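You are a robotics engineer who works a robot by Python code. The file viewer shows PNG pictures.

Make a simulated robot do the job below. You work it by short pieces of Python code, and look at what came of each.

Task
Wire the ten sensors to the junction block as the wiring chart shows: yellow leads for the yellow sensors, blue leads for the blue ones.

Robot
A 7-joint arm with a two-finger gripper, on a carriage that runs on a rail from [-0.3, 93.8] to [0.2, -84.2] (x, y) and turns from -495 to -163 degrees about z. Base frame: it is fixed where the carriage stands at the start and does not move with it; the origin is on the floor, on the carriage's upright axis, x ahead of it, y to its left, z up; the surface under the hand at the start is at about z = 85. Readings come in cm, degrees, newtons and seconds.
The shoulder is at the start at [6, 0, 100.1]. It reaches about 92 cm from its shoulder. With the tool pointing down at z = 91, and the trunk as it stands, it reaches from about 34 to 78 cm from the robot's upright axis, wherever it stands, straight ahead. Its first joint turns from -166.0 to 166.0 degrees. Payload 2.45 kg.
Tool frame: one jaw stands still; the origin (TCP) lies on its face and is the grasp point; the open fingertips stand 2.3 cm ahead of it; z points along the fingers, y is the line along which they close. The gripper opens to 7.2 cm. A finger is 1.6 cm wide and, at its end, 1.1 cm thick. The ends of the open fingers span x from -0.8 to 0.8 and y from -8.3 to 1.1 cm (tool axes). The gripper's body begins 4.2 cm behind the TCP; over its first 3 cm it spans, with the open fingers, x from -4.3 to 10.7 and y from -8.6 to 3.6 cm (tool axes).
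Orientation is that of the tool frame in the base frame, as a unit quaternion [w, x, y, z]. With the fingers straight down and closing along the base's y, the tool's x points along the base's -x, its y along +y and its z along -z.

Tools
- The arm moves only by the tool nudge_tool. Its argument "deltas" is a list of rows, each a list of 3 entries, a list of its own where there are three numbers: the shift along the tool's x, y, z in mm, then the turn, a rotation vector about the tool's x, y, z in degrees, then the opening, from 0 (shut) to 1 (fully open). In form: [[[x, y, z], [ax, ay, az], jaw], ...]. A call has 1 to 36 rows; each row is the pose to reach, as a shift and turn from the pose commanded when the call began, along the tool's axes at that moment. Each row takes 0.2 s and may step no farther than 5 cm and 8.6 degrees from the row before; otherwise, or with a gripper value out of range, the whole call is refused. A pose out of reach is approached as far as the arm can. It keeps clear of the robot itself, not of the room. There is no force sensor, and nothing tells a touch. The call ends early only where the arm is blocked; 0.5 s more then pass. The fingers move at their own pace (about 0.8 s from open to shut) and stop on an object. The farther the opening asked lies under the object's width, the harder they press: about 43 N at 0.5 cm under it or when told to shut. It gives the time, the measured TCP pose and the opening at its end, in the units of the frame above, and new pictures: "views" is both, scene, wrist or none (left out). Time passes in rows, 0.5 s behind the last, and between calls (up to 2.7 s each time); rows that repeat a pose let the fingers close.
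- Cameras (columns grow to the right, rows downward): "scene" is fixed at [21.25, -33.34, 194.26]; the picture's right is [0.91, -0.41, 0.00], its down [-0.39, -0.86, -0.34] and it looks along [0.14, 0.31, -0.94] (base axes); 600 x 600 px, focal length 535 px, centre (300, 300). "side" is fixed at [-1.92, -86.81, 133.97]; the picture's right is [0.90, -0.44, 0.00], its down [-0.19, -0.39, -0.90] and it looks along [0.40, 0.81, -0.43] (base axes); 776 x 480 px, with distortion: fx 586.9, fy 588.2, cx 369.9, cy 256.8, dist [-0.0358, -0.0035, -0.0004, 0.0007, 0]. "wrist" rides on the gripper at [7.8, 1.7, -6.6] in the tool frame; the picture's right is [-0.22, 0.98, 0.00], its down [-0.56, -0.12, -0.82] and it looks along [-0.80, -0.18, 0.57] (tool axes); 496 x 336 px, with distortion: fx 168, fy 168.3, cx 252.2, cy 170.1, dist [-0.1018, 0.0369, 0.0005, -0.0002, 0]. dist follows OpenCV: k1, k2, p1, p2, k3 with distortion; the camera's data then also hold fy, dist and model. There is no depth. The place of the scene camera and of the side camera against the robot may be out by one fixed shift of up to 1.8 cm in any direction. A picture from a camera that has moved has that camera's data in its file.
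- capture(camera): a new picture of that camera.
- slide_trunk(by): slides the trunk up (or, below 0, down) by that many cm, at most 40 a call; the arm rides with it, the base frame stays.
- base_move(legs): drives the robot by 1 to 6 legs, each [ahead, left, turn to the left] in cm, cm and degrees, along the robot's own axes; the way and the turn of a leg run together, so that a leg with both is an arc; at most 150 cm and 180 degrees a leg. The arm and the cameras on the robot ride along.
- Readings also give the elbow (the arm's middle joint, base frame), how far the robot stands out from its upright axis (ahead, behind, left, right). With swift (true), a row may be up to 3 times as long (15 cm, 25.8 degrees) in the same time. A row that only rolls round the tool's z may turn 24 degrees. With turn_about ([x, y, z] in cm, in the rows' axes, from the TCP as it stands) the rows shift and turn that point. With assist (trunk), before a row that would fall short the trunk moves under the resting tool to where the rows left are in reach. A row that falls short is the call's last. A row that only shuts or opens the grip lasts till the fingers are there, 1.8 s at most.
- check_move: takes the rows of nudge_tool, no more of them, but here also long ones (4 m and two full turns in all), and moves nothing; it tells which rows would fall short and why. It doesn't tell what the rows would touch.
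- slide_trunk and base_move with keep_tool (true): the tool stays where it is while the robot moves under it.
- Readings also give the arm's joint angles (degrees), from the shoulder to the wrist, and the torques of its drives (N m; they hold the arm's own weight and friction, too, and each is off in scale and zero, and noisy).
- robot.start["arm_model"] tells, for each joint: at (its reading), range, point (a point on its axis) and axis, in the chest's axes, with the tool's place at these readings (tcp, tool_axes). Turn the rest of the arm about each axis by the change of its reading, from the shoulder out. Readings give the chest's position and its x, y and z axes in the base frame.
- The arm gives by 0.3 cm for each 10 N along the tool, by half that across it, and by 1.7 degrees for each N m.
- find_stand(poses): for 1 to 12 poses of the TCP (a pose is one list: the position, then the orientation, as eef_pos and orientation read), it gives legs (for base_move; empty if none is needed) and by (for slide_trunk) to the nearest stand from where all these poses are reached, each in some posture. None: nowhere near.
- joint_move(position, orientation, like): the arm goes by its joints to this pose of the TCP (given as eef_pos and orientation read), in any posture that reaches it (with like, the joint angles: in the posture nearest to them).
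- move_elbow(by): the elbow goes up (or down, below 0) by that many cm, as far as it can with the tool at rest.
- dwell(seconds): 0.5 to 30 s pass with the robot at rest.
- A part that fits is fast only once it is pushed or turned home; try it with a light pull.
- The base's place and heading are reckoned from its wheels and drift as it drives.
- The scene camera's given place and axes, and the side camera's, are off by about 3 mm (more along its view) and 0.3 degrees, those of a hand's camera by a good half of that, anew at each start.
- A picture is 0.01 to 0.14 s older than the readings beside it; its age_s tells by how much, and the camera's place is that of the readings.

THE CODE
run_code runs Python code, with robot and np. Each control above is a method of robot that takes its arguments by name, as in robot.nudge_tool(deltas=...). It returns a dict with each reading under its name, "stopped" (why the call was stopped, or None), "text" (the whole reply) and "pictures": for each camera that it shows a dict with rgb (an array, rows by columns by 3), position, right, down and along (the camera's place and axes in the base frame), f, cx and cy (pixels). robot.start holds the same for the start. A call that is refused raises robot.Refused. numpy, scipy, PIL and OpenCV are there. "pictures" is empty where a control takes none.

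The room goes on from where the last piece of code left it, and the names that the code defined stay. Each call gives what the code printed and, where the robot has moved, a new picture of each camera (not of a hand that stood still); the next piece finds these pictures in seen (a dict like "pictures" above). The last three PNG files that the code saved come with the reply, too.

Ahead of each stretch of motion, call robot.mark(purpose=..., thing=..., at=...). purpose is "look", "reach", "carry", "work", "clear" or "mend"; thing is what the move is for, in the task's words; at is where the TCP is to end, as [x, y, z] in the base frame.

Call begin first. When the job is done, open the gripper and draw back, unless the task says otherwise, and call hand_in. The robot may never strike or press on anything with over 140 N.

Request:
begin()

```text
The code runs in /workdir/runs/start0.
clock: 0.0
eef_pos: [46.37, -7.11, 112.12]
orientation: [-0.001, 0.0, 1.0, 0.0]
finger_gap: 7.22
joint angles: [4.3, 8.6, -6.6, 104.9, -21.2, 78.6, -33.5]
joint torques: [0.3, -11.74, -1.91, -7.36, -0.21, -0.32, 0.33]
elbow: [15.69, -1.4, 139.7]
trunk travel left (down, up): [-48.4, 10.6]
robot x, y, heading: [0.17, -0.1, -0.1]
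stands out: [52.7, 22.8, 114.9, 105.2]
chest position: [0.13, -0.05, 100.19]
chest axes: [[1.0, 0.0, 0.0], [0.0, 1.0, 0.0], [0.0, 0.0, 1.0]]
at 0 s; pictures: scene, wrist, side
```

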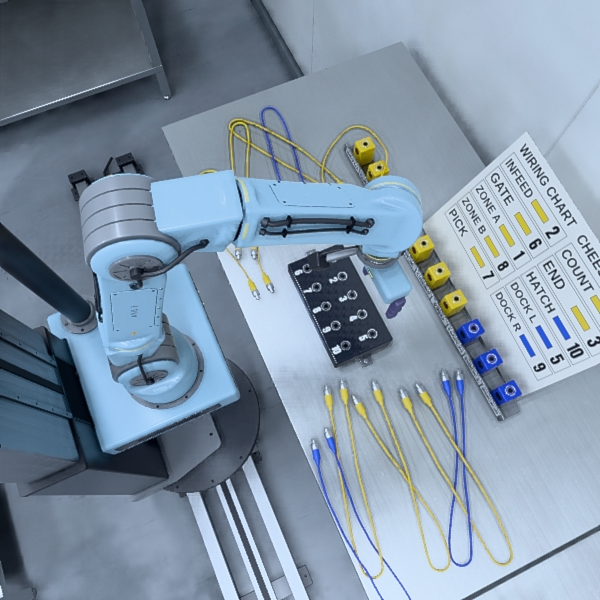

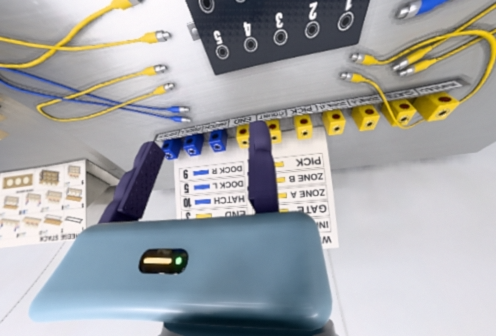

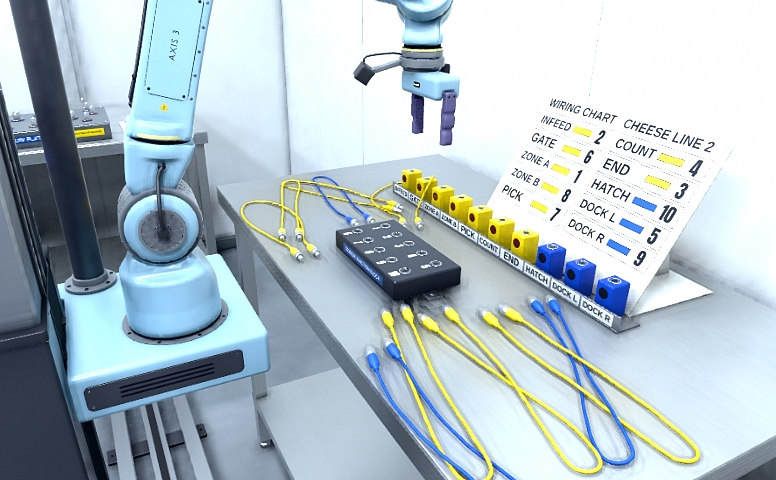

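```python
import numpy as np, cv2
from PIL import Image
st=robot.start
for k,v in st.items():
    if k!='pictures': print(k, v)
for k,v in st['pictures'].items():
    print(k,{a:(b if a!='rgb' else b.shape) for a,b in v.items()})
def up(pic,box,s,name):
    im=pic['rgb'] if isinstance(pic,dict) else pic
    x0,y0,x1,y1=box
    c=cv2.resize(im[y0:y1,x0:x1],None,fx=s,fy=s,interpolation=cv2.INTER_CUBIC)
    Image.fromarray(c).save(name)
P0=st['pictures']
up(P0['scene'],(180,80,600,600),2.5,'a.png')
up(P0['side'],(220,80,776,480),2.5,'b.png')
up(P0['wrist'],(0,0,496,336),3,'c.png')
```

```text
stopped None
text clock: 0.0
eef_pos: [46.37, -7.11, 112.12]
orientation: [-0.001, 0.0, 1.0, 0.0]
finger_gap: 7.22
joint angles: [4.3, 8.6, -6.6, 104.9, -21.2, 78.6, -33.5]
joint torques: [0.3, -11.74, -1.91, -7.36, -0.21, -0.32, 0.33]
elbow: [15.69, -1.4, 139.7]
trunk travel left (down, up): [-48.4, 10.6]
robot x, y, heading: [0.17, -0.1, -0.1]
stands out: [52.7, 22.8, 114.9, 105.2]
chest position: [0.13, -0.05, 100.19]
chest axes: [[1.0, 0.0, 0.0], [0.0, 1.0, 0.0], [0.0, 0.0, 1.0]]
clock 0.0
eef_pos [46.37, -7.11, 112.12]
orientation [-0.001, 0.0, 1.0, 0.0]
finger_gap 7.22
joint angles [4.3, 8.6, -6.6, 104.9, -21.2, 78.6, -33.5]
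joint torques [0.3, -11.74, -1.91, -7.36, -0.21, -0.32, 0.33]
elbow [15.69, -1.4, 139.7]
trunk travel left (down, up) [-48.4, 10.6]
robot x, y, heading [0.17, -0.1, -0.1]
stands out [52.7, 22.8, 114.9, 105.2]
chest position [0.13, -0.05, 100.19]
chest axes [[1.0, 0.0, 0.0], [0.0, 1.0, 0.0], [0.0, 0.0, 1.0]]
arm_model {'at': [4.3, 8.62, -6.57, 104.92, -21.19, 78.6, -33.49], 'range': [[-164.0, 164.0], [-84.0, 118.0], [-147.0, 147.0], [2.0, 147.0], [-164.0, 164.0], [-164.0, 164.0], [-172.0, 172.0]], 'point': [[6.0, 0.0, -16.84], [6.0, 0.0, 0.0], [7.82, -0.14, 12.04], [15.78, -1.17, 39.56], [26.62, -3.25, 38.94], [46.45, -7.19, 30.16], [46.45, -7.19, 23.16]], 'axis': [[0.0, 0.0, -1.0], [0.075, 0.9972, 0.0], [0.1494, -0.0112, 0.9887], [0.1874, 0.9821, -0.0172], [0.8997, -0.1787, -0.3983], [0.4779, 0.7221, -0.5002], [0.0, -0.0001, -1.0]], 'slides': [False, False, False, False, False, False, False], 'tcp': [46.45, -7.19, 12.0], 'tool_axes': [[-1.0, 0.0, 0.0], [0.0, 1.0, -0.0001], [0.0, -0.0001, -1.0]]}
scene {'position': array([ 21.25, -33.34, 194.26]), 'right': array([ 0.9104, -0.4137,  0.    ]), 'down': array([-0.3891, -0.8562, -0.34  ]), 'along': array([ 0.1406,  0.3095, -0.9404]), 'f': 535.2, 'cx': 300.0, 'cy': 300.0, 'age_s': 0.021, 'rgb': (600, 600, 3)}
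wrist {'position': array([ 38.59,  -5.5 , 118.8 ]), 'right': array([2.176e-01, 9.760e-01, 9.000e-04]), 'down': array([ 0.5605, -0.1258,  0.8185]), 'along': array([ 0.799 , -0.1776, -0.5745]), 'f': 168.0, 'cx': 252.2, 'cy': 170.1, 'fy': 168.3, 'dist': array([-0.1018,  0.0369,  0.0005, -0.0002,  0.    ]), 'model': 'radial', 'age_s': 0.014, 'rgb': (336, 496, 3)}
side {'position': array([ -1.92, -86.81, 133.97]), 'right': array([ 0.8963, -0.4434,  0.    ]), 'down': array([-0.192 , -0.3881, -0.9014]), 'along': array([ 0.3997,  0.808 , -0.4329]), 'f': 586.9, 'cx': 369.9, 'cy': 256.8, 'fy': 588.2, 'dist': array([-0.0358, -0.0035, -0.0004,  0.0007,  0.    ]), 'model': 'radial', 'age_s': 0.041, 'rgb': (480, 776, 3)}
at 0 s; pictures: a.png, b.png, c.png
```

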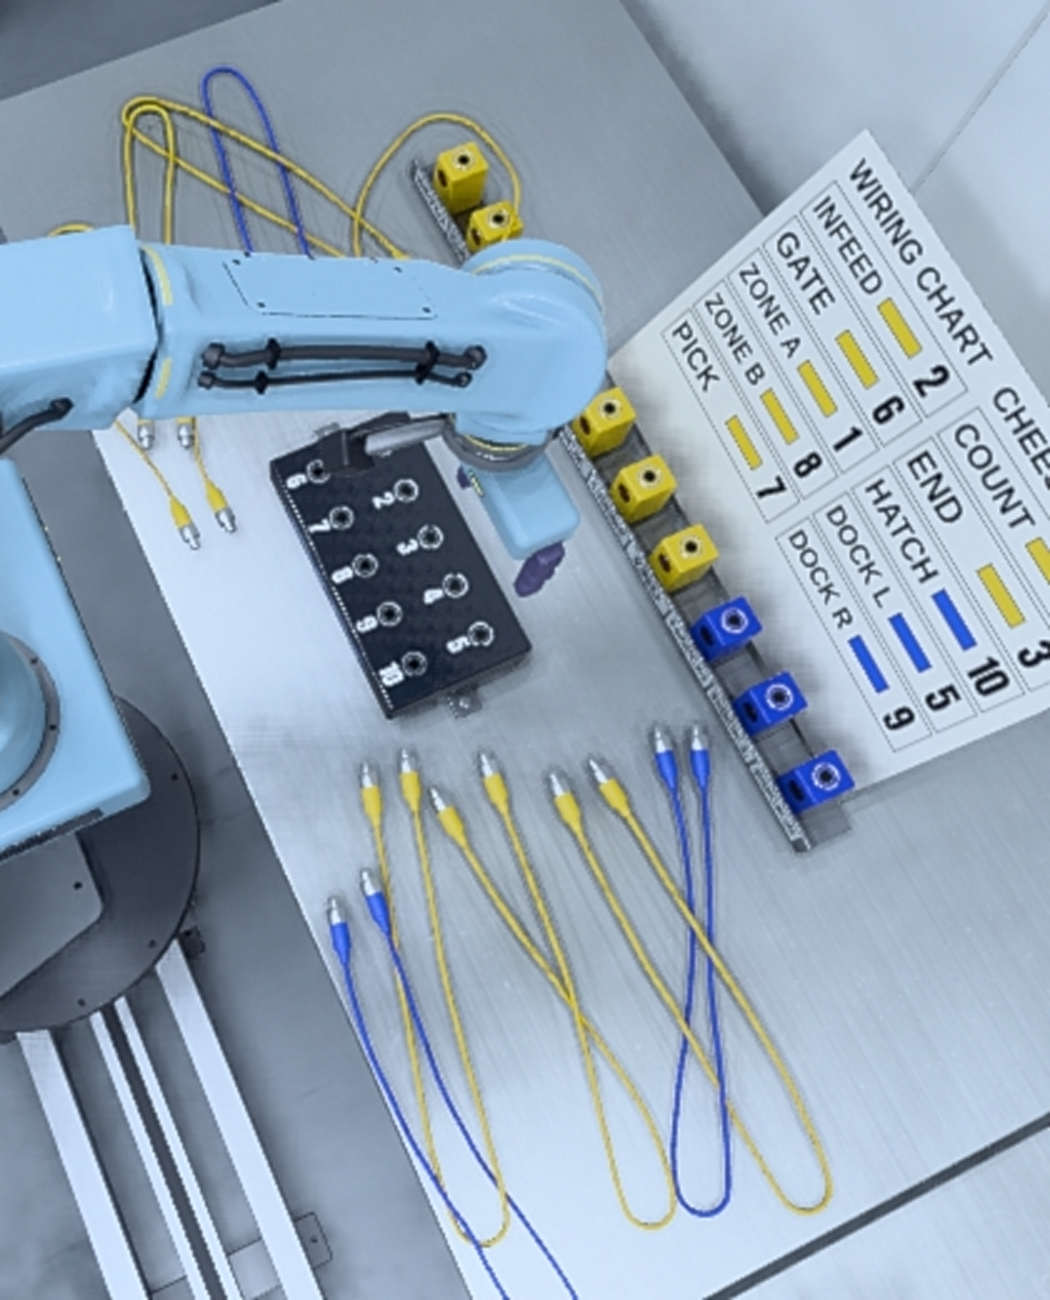

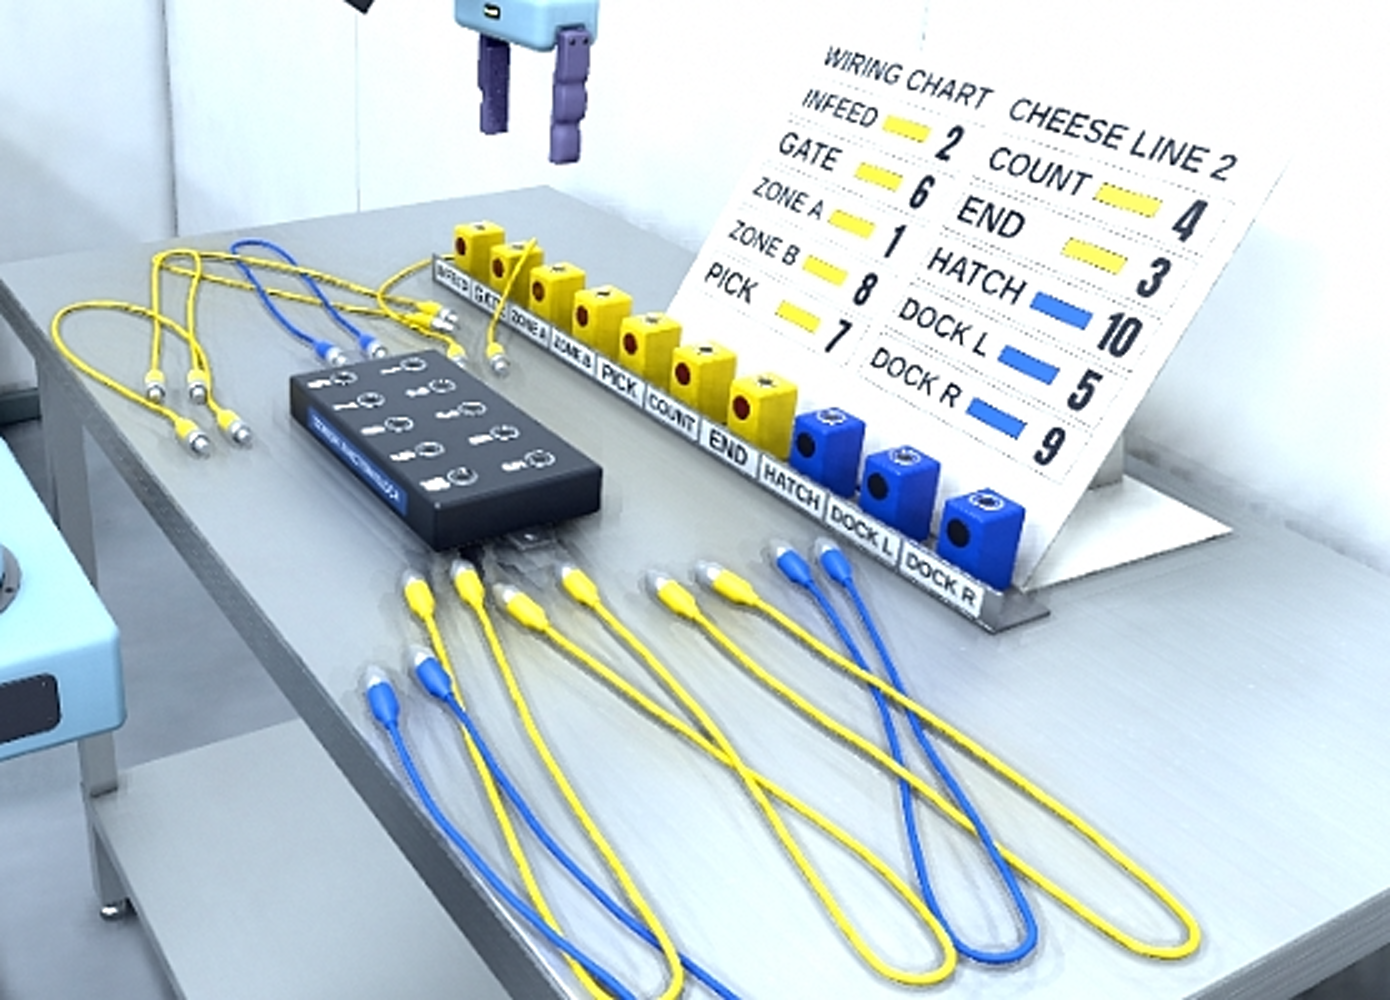

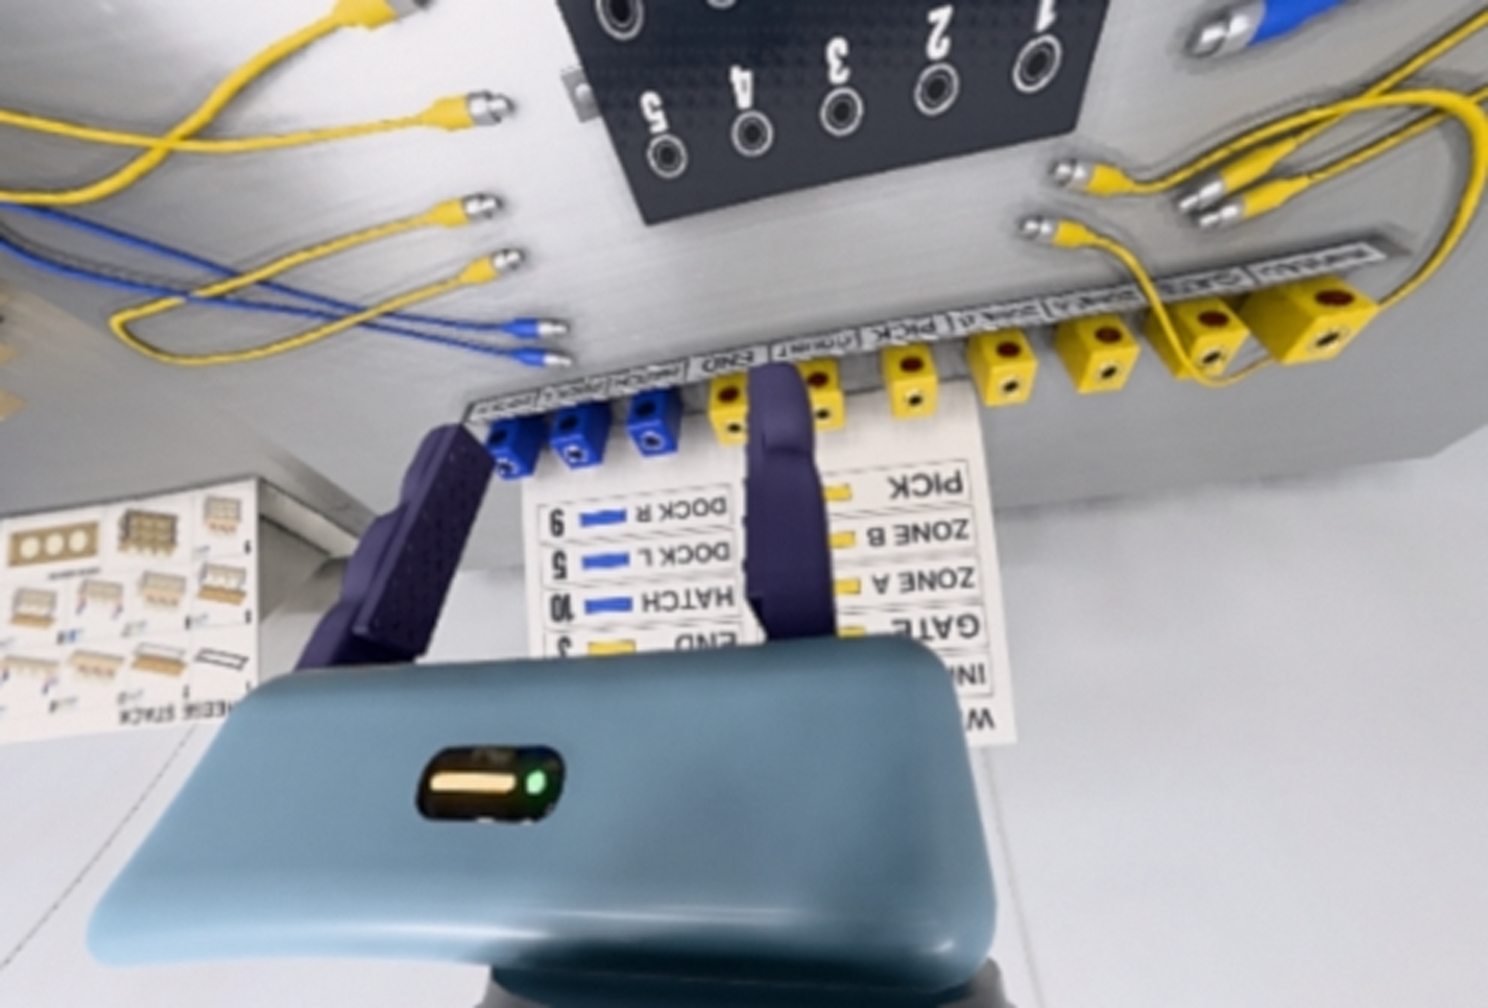

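```python
def upg(pic,box,s,name=None,step=10,marks=None,gamma=1.0):
    im=pic['rgb'] if isinstance(pic,dict) else pic
    x0,y0,x1,y1=box
    sub=im[y0:y1,x0:x1]
    if gamma!=1.0: sub=(255*(sub/255.)**gamma).astype(np.uint8)
    c=cv2.resize(sub,None,fx=s,fy=s,interpolation=cv2.INTER_CUBIC).copy()
    # ticks: pixel index u has its centre at (u-x0+0.5)*s
    for u in range((x0+step-1)//step*step,x1,step):
        X=int((u-x0+0.5)*s); cv2.line(c,(X,0),(X,8),(255,0,0),1); cv2.putText(c,str(u),(X-12,20),0,0.4,(255,0,0),1)
    for v in range((y0+step-1)//step*step,y1,step):
        Y=int((v-y0+0.5)*s); cv2.line(c,(0,Y),(8,Y),(255,0,0),1); cv2.putText(c,str(v),(10,Y+4),0,0.4,(255,0,0),1)
    if marks is not None:
        for m in marks:
            X=int(round((m[0]-x0+0.5)*s));Y=int(round((m[1]-y0+0.5)*s))
            cv2.circle(c,(X,Y),2,(255,0,0),-1)
    if name: Image.fromarray(c).save(name)
    return c
upg(P0['side'],(340,0,480,160),7,'a.png',gamma=0.8)
upg(P0['side'],(350,270,570,380),6,'b.png',gamma=1.5)
upg(P0['scene'],(300,360,480,470),8,'c.png',gamma=1.3)
```

```text
at 0 s; pictures: a.png, b.png, c.png
```

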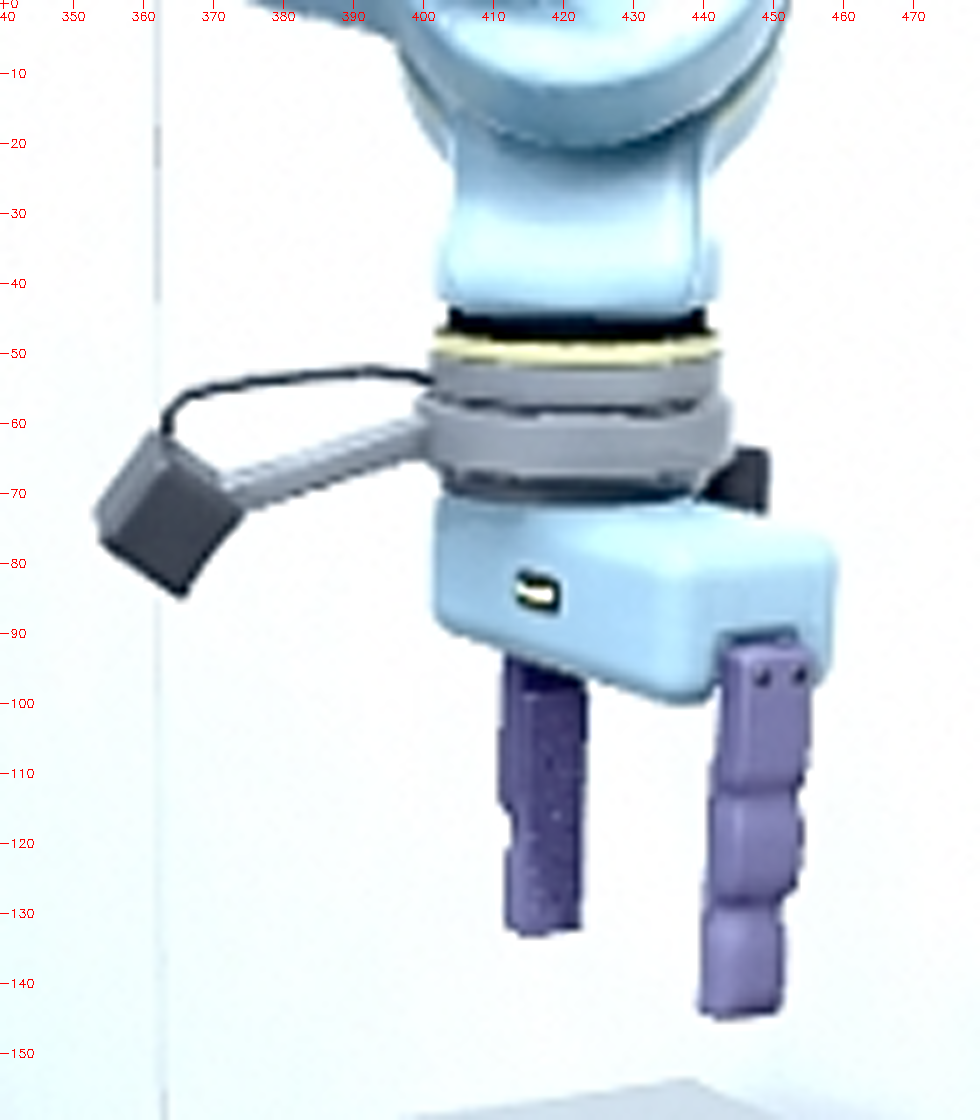

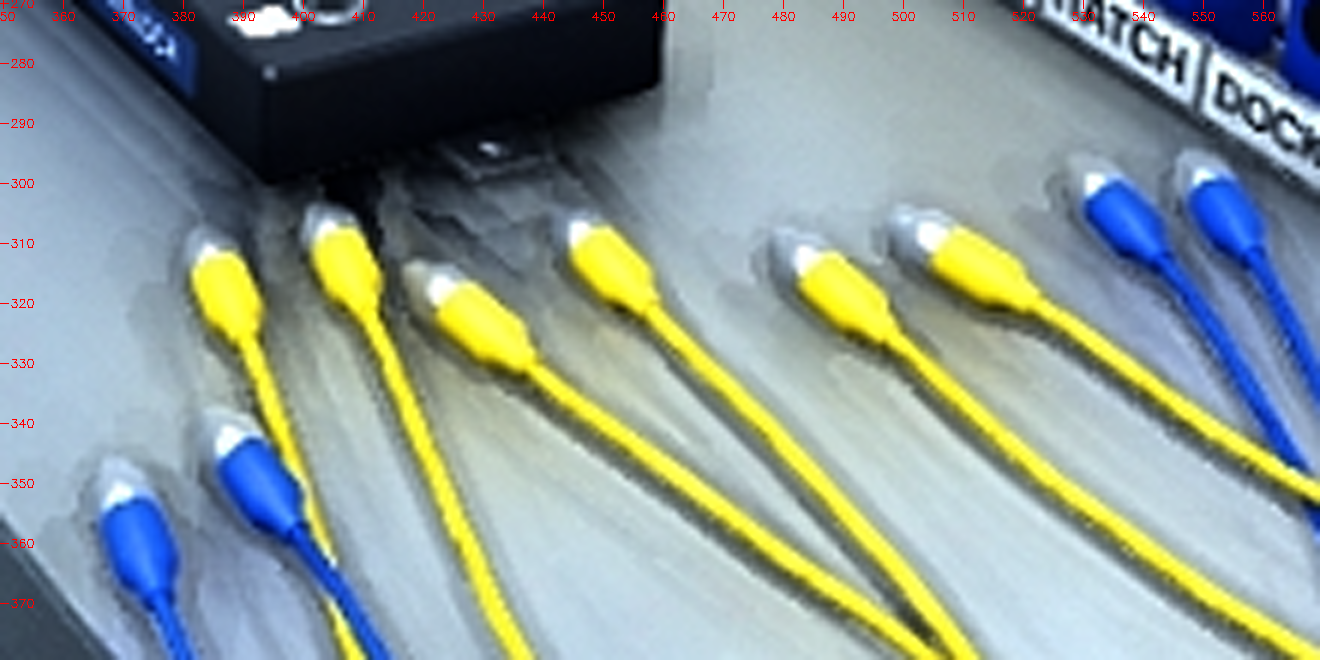

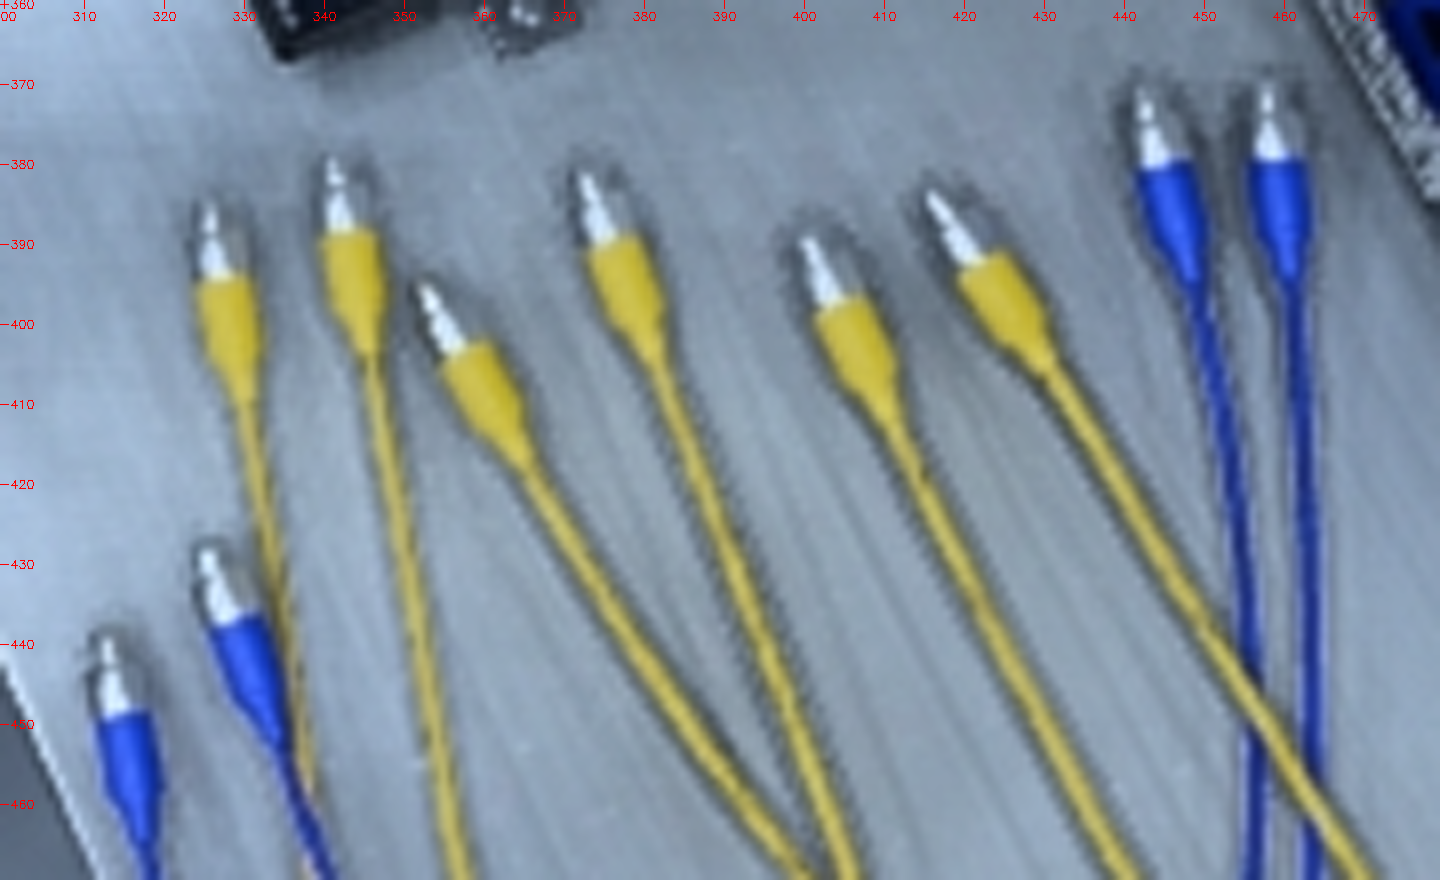

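```python
upg(P0['side'],(325,165,640,335),5,'a.png',gamma=1.0)
upg(P0['scene'],(280,225,530,425),6,'b.png',gamma=0.9)
upg(P0['wrist'],(150,0,480,170),5,'c.png',gamma=1.0)
```

```text
at 0 s; pictures: a.png, b.png, c.png
```

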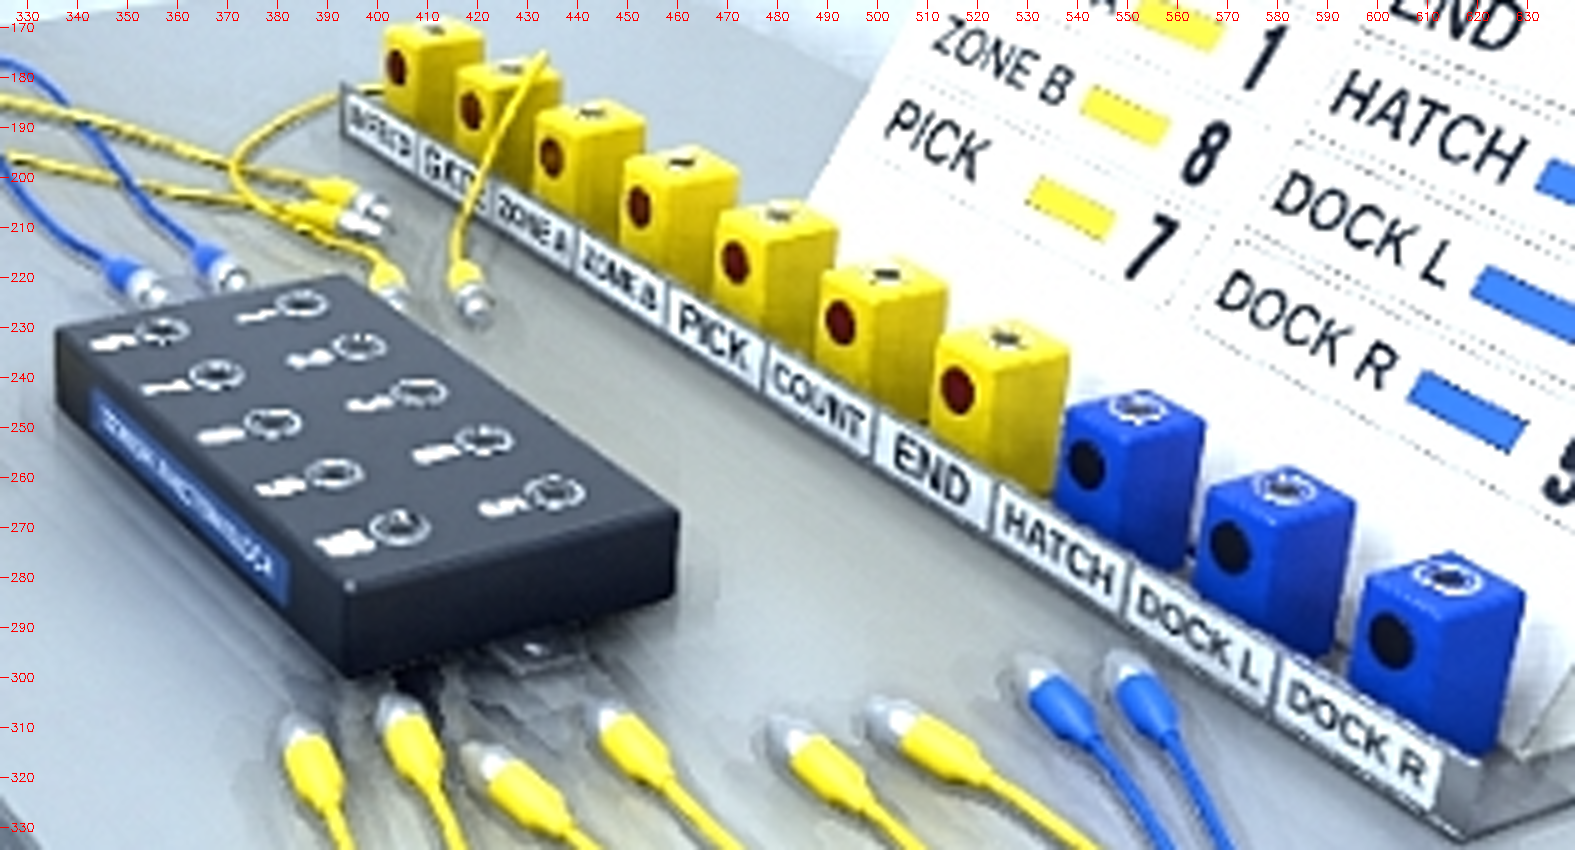

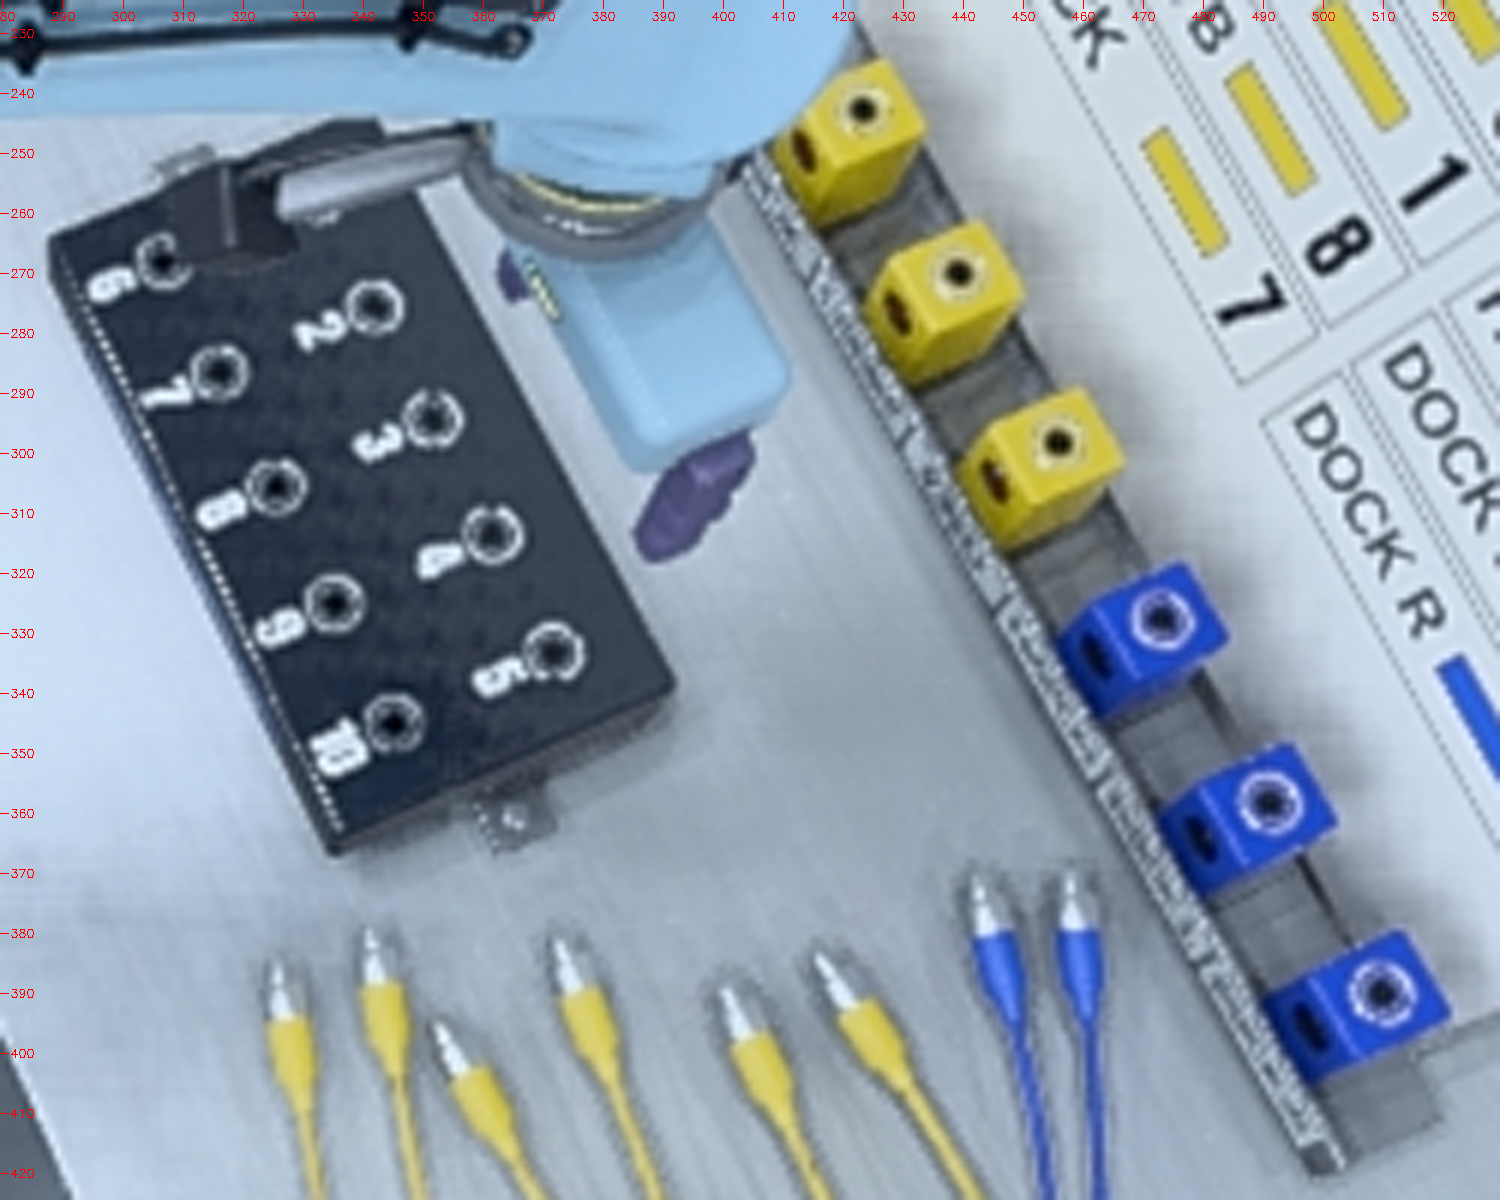

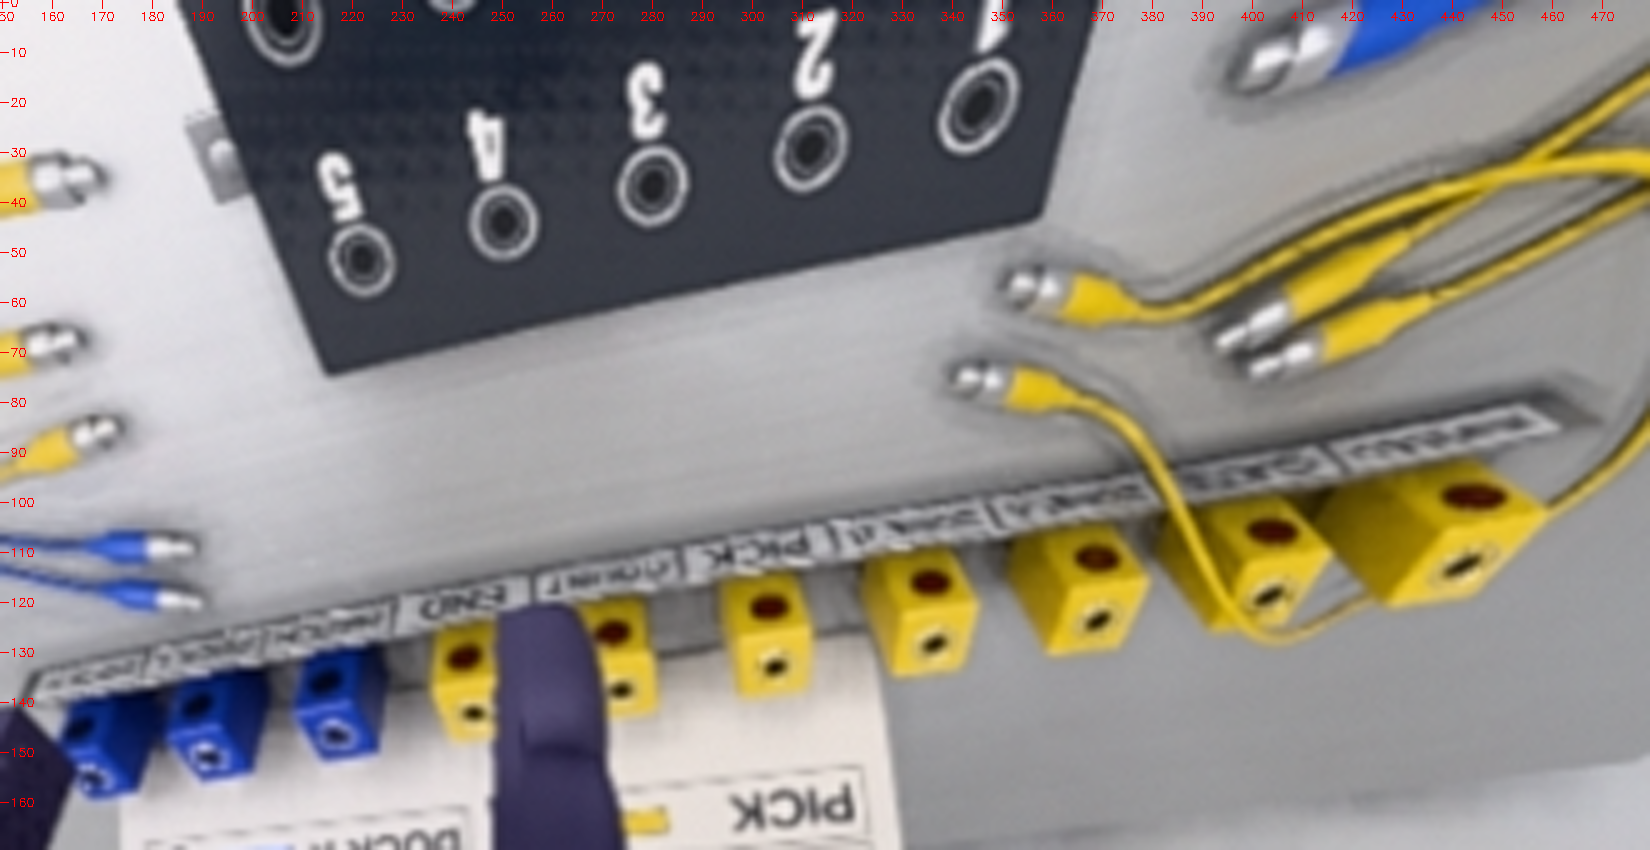

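```python
from scipy.spatial.transform import Rotation as Rot
from scipy.optimize import least_squares
np.set_printoptions(precision=3,suppress=True,linewidth=160)
def camR(p):
    R=np.stack([p['right'],p['down'],p['along']],1)
    u,s,vt=np.linalg.svd(R); return u@vt
class Cam:
    def __init__(s,p,dp=np.zeros(3),dr=np.zeros(3),R=None,C=None):
        s.p=p; s.rgb=p['rgb']
        s.R=(camR(p) if R is None else R)@Rot.from_rotvec(dr).as_matrix()
        s.C=(np.array(p['position'],float) if C is None else C)+dp
        s.fx=p['f']; s.fy=p.get('fy',p['f']); s.cx=p['cx']-0.5; s.cy=p['cy']-0.5
        s.d=np.array(p.get('dist',np.zeros(5)),float)
    def proj(s,X):
        X=np.asarray(X,float); q=(X-s.C)@s.R
        x=q[...,0]/q[...,2]; y=q[...,1]/q[...,2]
        k1,k2,p1,p2,k3=s.d; r2=x*x+y*y; f=1+k1*r2+k2*r2**2+k3*r2**3
        xd=x*f+2*p1*x*y+p2*(r2+2*x*x); yd=y*f+p1*(r2+2*y*y)+2*p2*x*y
        return np.stack([s.fx*xd+s.cx,s.fy*yd+s.cy],-1)
    def ray(s,uv):
        uv=np.asarray(uv,float); xd=(uv[...,0]-s.cx)/s.fx; yd=(uv[...,1]-s.cy)/s.fy
        k1,k2,p1,p2,k3=s.d; x=xd.copy(); y=yd.copy()
        for i in range(40):
            r2=x*x+y*y; f=1+k1*r2+k2*r2**2+k3*r2**3
            x=(xd-2*p1*x*y-p2*(r2+2*x*x))/f; y=(yd-p1*(r2+2*y*y)-2*p2*x*y)/f
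        v=np.stack([x,y,np.ones_like(x)],-1)@s.R.T
        return v/np.linalg.norm(v,axis=-1,keepdims=True)
    def onz(s,uv,z):
        r=s.ray(uv); t=(z-s.C[2])/r[...,2]
        return s.C+r*np.asarray(t)[...,None]
def tri(obs):
    A=np.zeros((3,3));b=np.zeros(3)
    for c,uv in obs:
        r=c.ray(uv);M=np.eye(3)-np.outer(r,r);A+=M;b+=M@c.C
    return np.linalg.solve(A,b)
def z2p(X,Y,box,s): return np.array([X/s-0.5+box[0],Y/s-0.5+box[1]])
bs=(325,165);bc=(280,225);bw=(150,0)
side_pts={'1':(301,304),'2':(359,346),'3':(419,392),'4':(484,440),'5':(555,492),'6':(161,331),'7':(216,375),'8':(273,422),'9':(334,473),'10':(400,527),
 'INFEED':(435,31),'GATE':(512,68),'ZONE A':(593,112),'ZONE B':(682,162),'PICK':(779,216),'COUNT':(887,275),'END':(1006,339),'HATCH':(1138,408),'DOCK L':(1285,488),'DOCK R':(1448,578),
 'c5':(681,511),'c10':(349,587),'c1':(343,274),'c6':(54,327)}
scene_pts={'2':(374,307),'3':(433,419),'4':(492,534),'5':(553,652),'6':(163,261),'7':(219,373),'8':(276,487),'9':(334,604),'10':(394,723),
 'PICK':(863,110),'COUNT':(959,273),'END':(1059,443),'HATCH':(1163,619),'DOCK L':(1270,803),'DOCK R':(1382,993),'c5':(677,683),'c10':(343,838),'c6':(50,240)}
wrist_pts={'1':(978,106),'2':(811,148),'3':(653,185),'4':(504,222),'5':(362,260),'10':(285,18),
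 'INFEED':(1462,567),'GATE':(1270,596),'ZONE A':(1098,620),'ZONE B':(934,644),'PICK':(775,666),'COUNT':(621,690),'END':(474,713),'HATCH':(337,735),'DOCK L':(209,757),'DOCK R':(93,779),'c5':(328,378),'c1':(1041,216)}
OB={'side':{k:z2p(*v,bs,5) for k,v in side_pts.items()},'scene':{k:z2p(*v,bc,6) for k,v in scene_pts.items()},'wrist':{k:z2p(*v,bw,5) for k,v in wrist_pts.items()}}
OB['scene']['INFEED']=z2p(463,160,(180,80),2.5);OB['scene']['GATE']=z2p(498,218,(180,80),2.5)
names=list(side_pts)
C0={k:Cam(P0[k]) for k in P0}
X0=np.array([tri([(C0[c],OB[c][n]) for c in OB if n in OB[c]]) for n in names])
def mk(p):
    sh=p[:3]
    return {'scene':Cam(P0['scene'],sh+p[3:6],p[6:9]),'side':Cam(P0['side'],sh+p[9:12],p[12:15]),'wrist':Cam(P0['wrist'],p[15:18],p[18:21])}
def res(p):
    cs=mk(p);X=p[21:].reshape(-1,3);r=[]
    for c in OB:
        for i,n in enumerate(names):
            if n in OB[c]: r+=list((cs[c].proj(X[i])-OB[c][n])/(0.3 if n[0]!='c' else 0.7))
    d=np.radians(0.3)
    r+=list(p[:3]/1.0)+list(p[3:6]/0.3)+list(p[6:9]/d)+list(p[9:12]/0.3)+list(p[12:15]/d)+list(p[15:18]/0.17)+list(p[18:21]/(0.6*d))
    return np.array(r)
s=least_squares(res,np.r_[np.zeros(21),X0.ravel()])
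p=s.x;print('shift',p[:3],'scene',p[3:6],np.degrees(p[6:9]),'side',p[9:12],np.degrees(p[12:15]),'wrist',p[15:18],np.degrees(p[18:21]),s.cost)
X=p[21:].reshape(-1,3)
for n,x in zip(names,X):print(n,x)
CS=mk(p);SOCK0={n:x for n,x in zip(names,X)}
print(np.sqrt(np.diag(np.linalg.inv(s.jac.T@s.jac)))[:27])
```

```text
shift [ 0.09  -0.572 -1.154] scene [ 0.04  -0.024 -0.035] [ 0.004  0.046 -0.083] side [-0.032 -0.028 -0.069] [ 0.078 -0.183  0.026] wrist [-0.003  0.017  0.033] [-0.011 -0.114 -0.027] 7.252688839334481
1 [47.336  6.109 88.862]
2 [47.368  1.517 88.853]
3 [47.37  -3.092 88.821]
4 [47.37  -7.689 88.831]
5 [ 47.384 -12.323  88.845]
6 [41.349  6.179 88.83 ]
7 [41.379  1.506 88.851]
8 [41.384 -3.114 88.863]
9 [41.381 -7.723 88.852]
10 [ 41.448 -12.29   88.839]
INFEED [65.584 27.55  91.411]
GATE [65.581 20.74  91.502]
ZONE A [65.488 13.849 91.546]
ZONE B [65.539  7.076 91.473]
PICK [65.564  0.311 91.4  ]
COUNT [65.601 -6.488 91.368]
END [ 65.6   -13.313  91.376]
HATCH [ 65.601 -20.11   91.427]
DOCK L [ 65.586 -26.944  91.431]
DOCK R [ 65.604 -33.724  91.414]
c5 [ 50.788 -14.915  88.528]
c10 [ 38.076 -15.072  88.731]
c1 [50.634  8.779 88.56 ]
c6 [38.014  8.638 88.692]
[0.435 0.506 0.454 0.265 0.269 0.269 0.004 0.003 0.003 0.261 0.273 0.265 0.003 0.003 0.004 0.168 0.168 0.168 0.003 0.002 0.002 0.204 0.216 0.324 0.202 0.199
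 0.313]
at 0 s; pictures: none, as the robot has not moved
```

```python
sd=[(213,252),(337,226),(460,281),(597,226),(828,252),(957,228),(1110,183),(1217,180),(135,497),(245,440)]
# cable/boot junction in side and scene
sd_b=[(245,335),(368,315),(535,370),(655,308),(893,337),(1037,305),(1168,265),(1258,262),(160,602),(300,538)]
sc_b=[(245,405),(370,355),(524,467),(657,365),(892,422),(1047,370),(1198,288),(1294,288),(150,838),(280,748)]
for a,b in zip(sd_b,sc_b):
    o=[(CS['side'],z2p(*a,(350,270),6)),(CS['scene'],z2p(*b,(300,360),8))]
    x=tri(o);print(x,[c.proj(x)-u for c,u in o])
def ortho(c,z,xr=(20,85),yr=(-70,65),s=11):
    xs=np.arange(xr[1],xr[0],-1/s);ys=np.arange(yr[1],yr[0],-1/s)
    Xg,Yg=np.meshgrid(xs,ys,indexing='ij')
    Pn=np.stack([Xg,Yg,np.full_like(Xg,z)],-1)
    uv=c.proj(Pn).astype(np.float32)
    q=(Pn-c.C)@c.R
    bad=(q[...,2]<=0)|((q[...,0]**2+q[...,1]**2)/q[...,2]**2>5)
    uv[bad]=-100
    im=cv2.remap(c.rgb,uv[...,0],uv[...,1],cv2.INTER_CUBIC).copy()
    for y in range(int(np.ceil(yr[0]/5))*5,int(yr[1]),5):
        Xp=int((yr[1]-y)*s);cv2.line(im,(Xp,0),(Xp,8),(255,0,0),1);cv2.putText(im,str(y),(Xp-10,20),0,0.4,(255,0,0),1)
    for x in range(int(np.ceil(xr[0]/5))*5,int(xr[1]),5):
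        Yp=int((xr[1]-x)*s);cv2.line(im,(0,Yp),(8,Yp),(255,0,0),1);cv2.putText(im,str(x),(10,Yp+4),0,0.4,(255,0,0),1)
    return im
def save(im,n): Image.fromarray(im).save(n)
save(ortho(CS['scene'],85.6),'a.png');save(ortho(CS['side'],85.6),'b.png');save(ortho(CS['wrist'],85.6),'c.png')
```

```text
[ 33.393 -22.455  86.105] [array([-0.1  ,  0.004]), array([0.075, 0.002])]
[ 36.796 -22.6    85.819] [array([-0.156,  0.008]), array([0.118, 0.006])]
[ 39.085 -26.665  85.884] [array([-0.517,  0.029]), array([0.384, 0.033])]
[ 43.172 -25.801  86.039] [array([-0.374,  0.025]), array([0.283, 0.029])]
[ 47.82  -29.421  85.927] [array([-0.176,  0.014]), array([0.132, 0.019])]
[ 51.926 -29.889  85.974] [array([-0.197,  0.017]), array([0.149, 0.024])]
[ 56.407 -29.654  85.802] [array([-0.153,  0.015]), array([0.117, 0.021])]
[ 58.564 -30.633  85.84 ] [array([ 0.005, -0.   ]), array([-0.004, -0.001])]
[ 26.907 -30.738  85.691] [array([ 0.136, -0.005]), array([-0.094, -0.002])]
[ 30.68  -30.176  85.846] [array([-0.227,  0.009]), array([0.16 , 0.007])]
at 0 s; pictures: a.png, b.png, c.png
```

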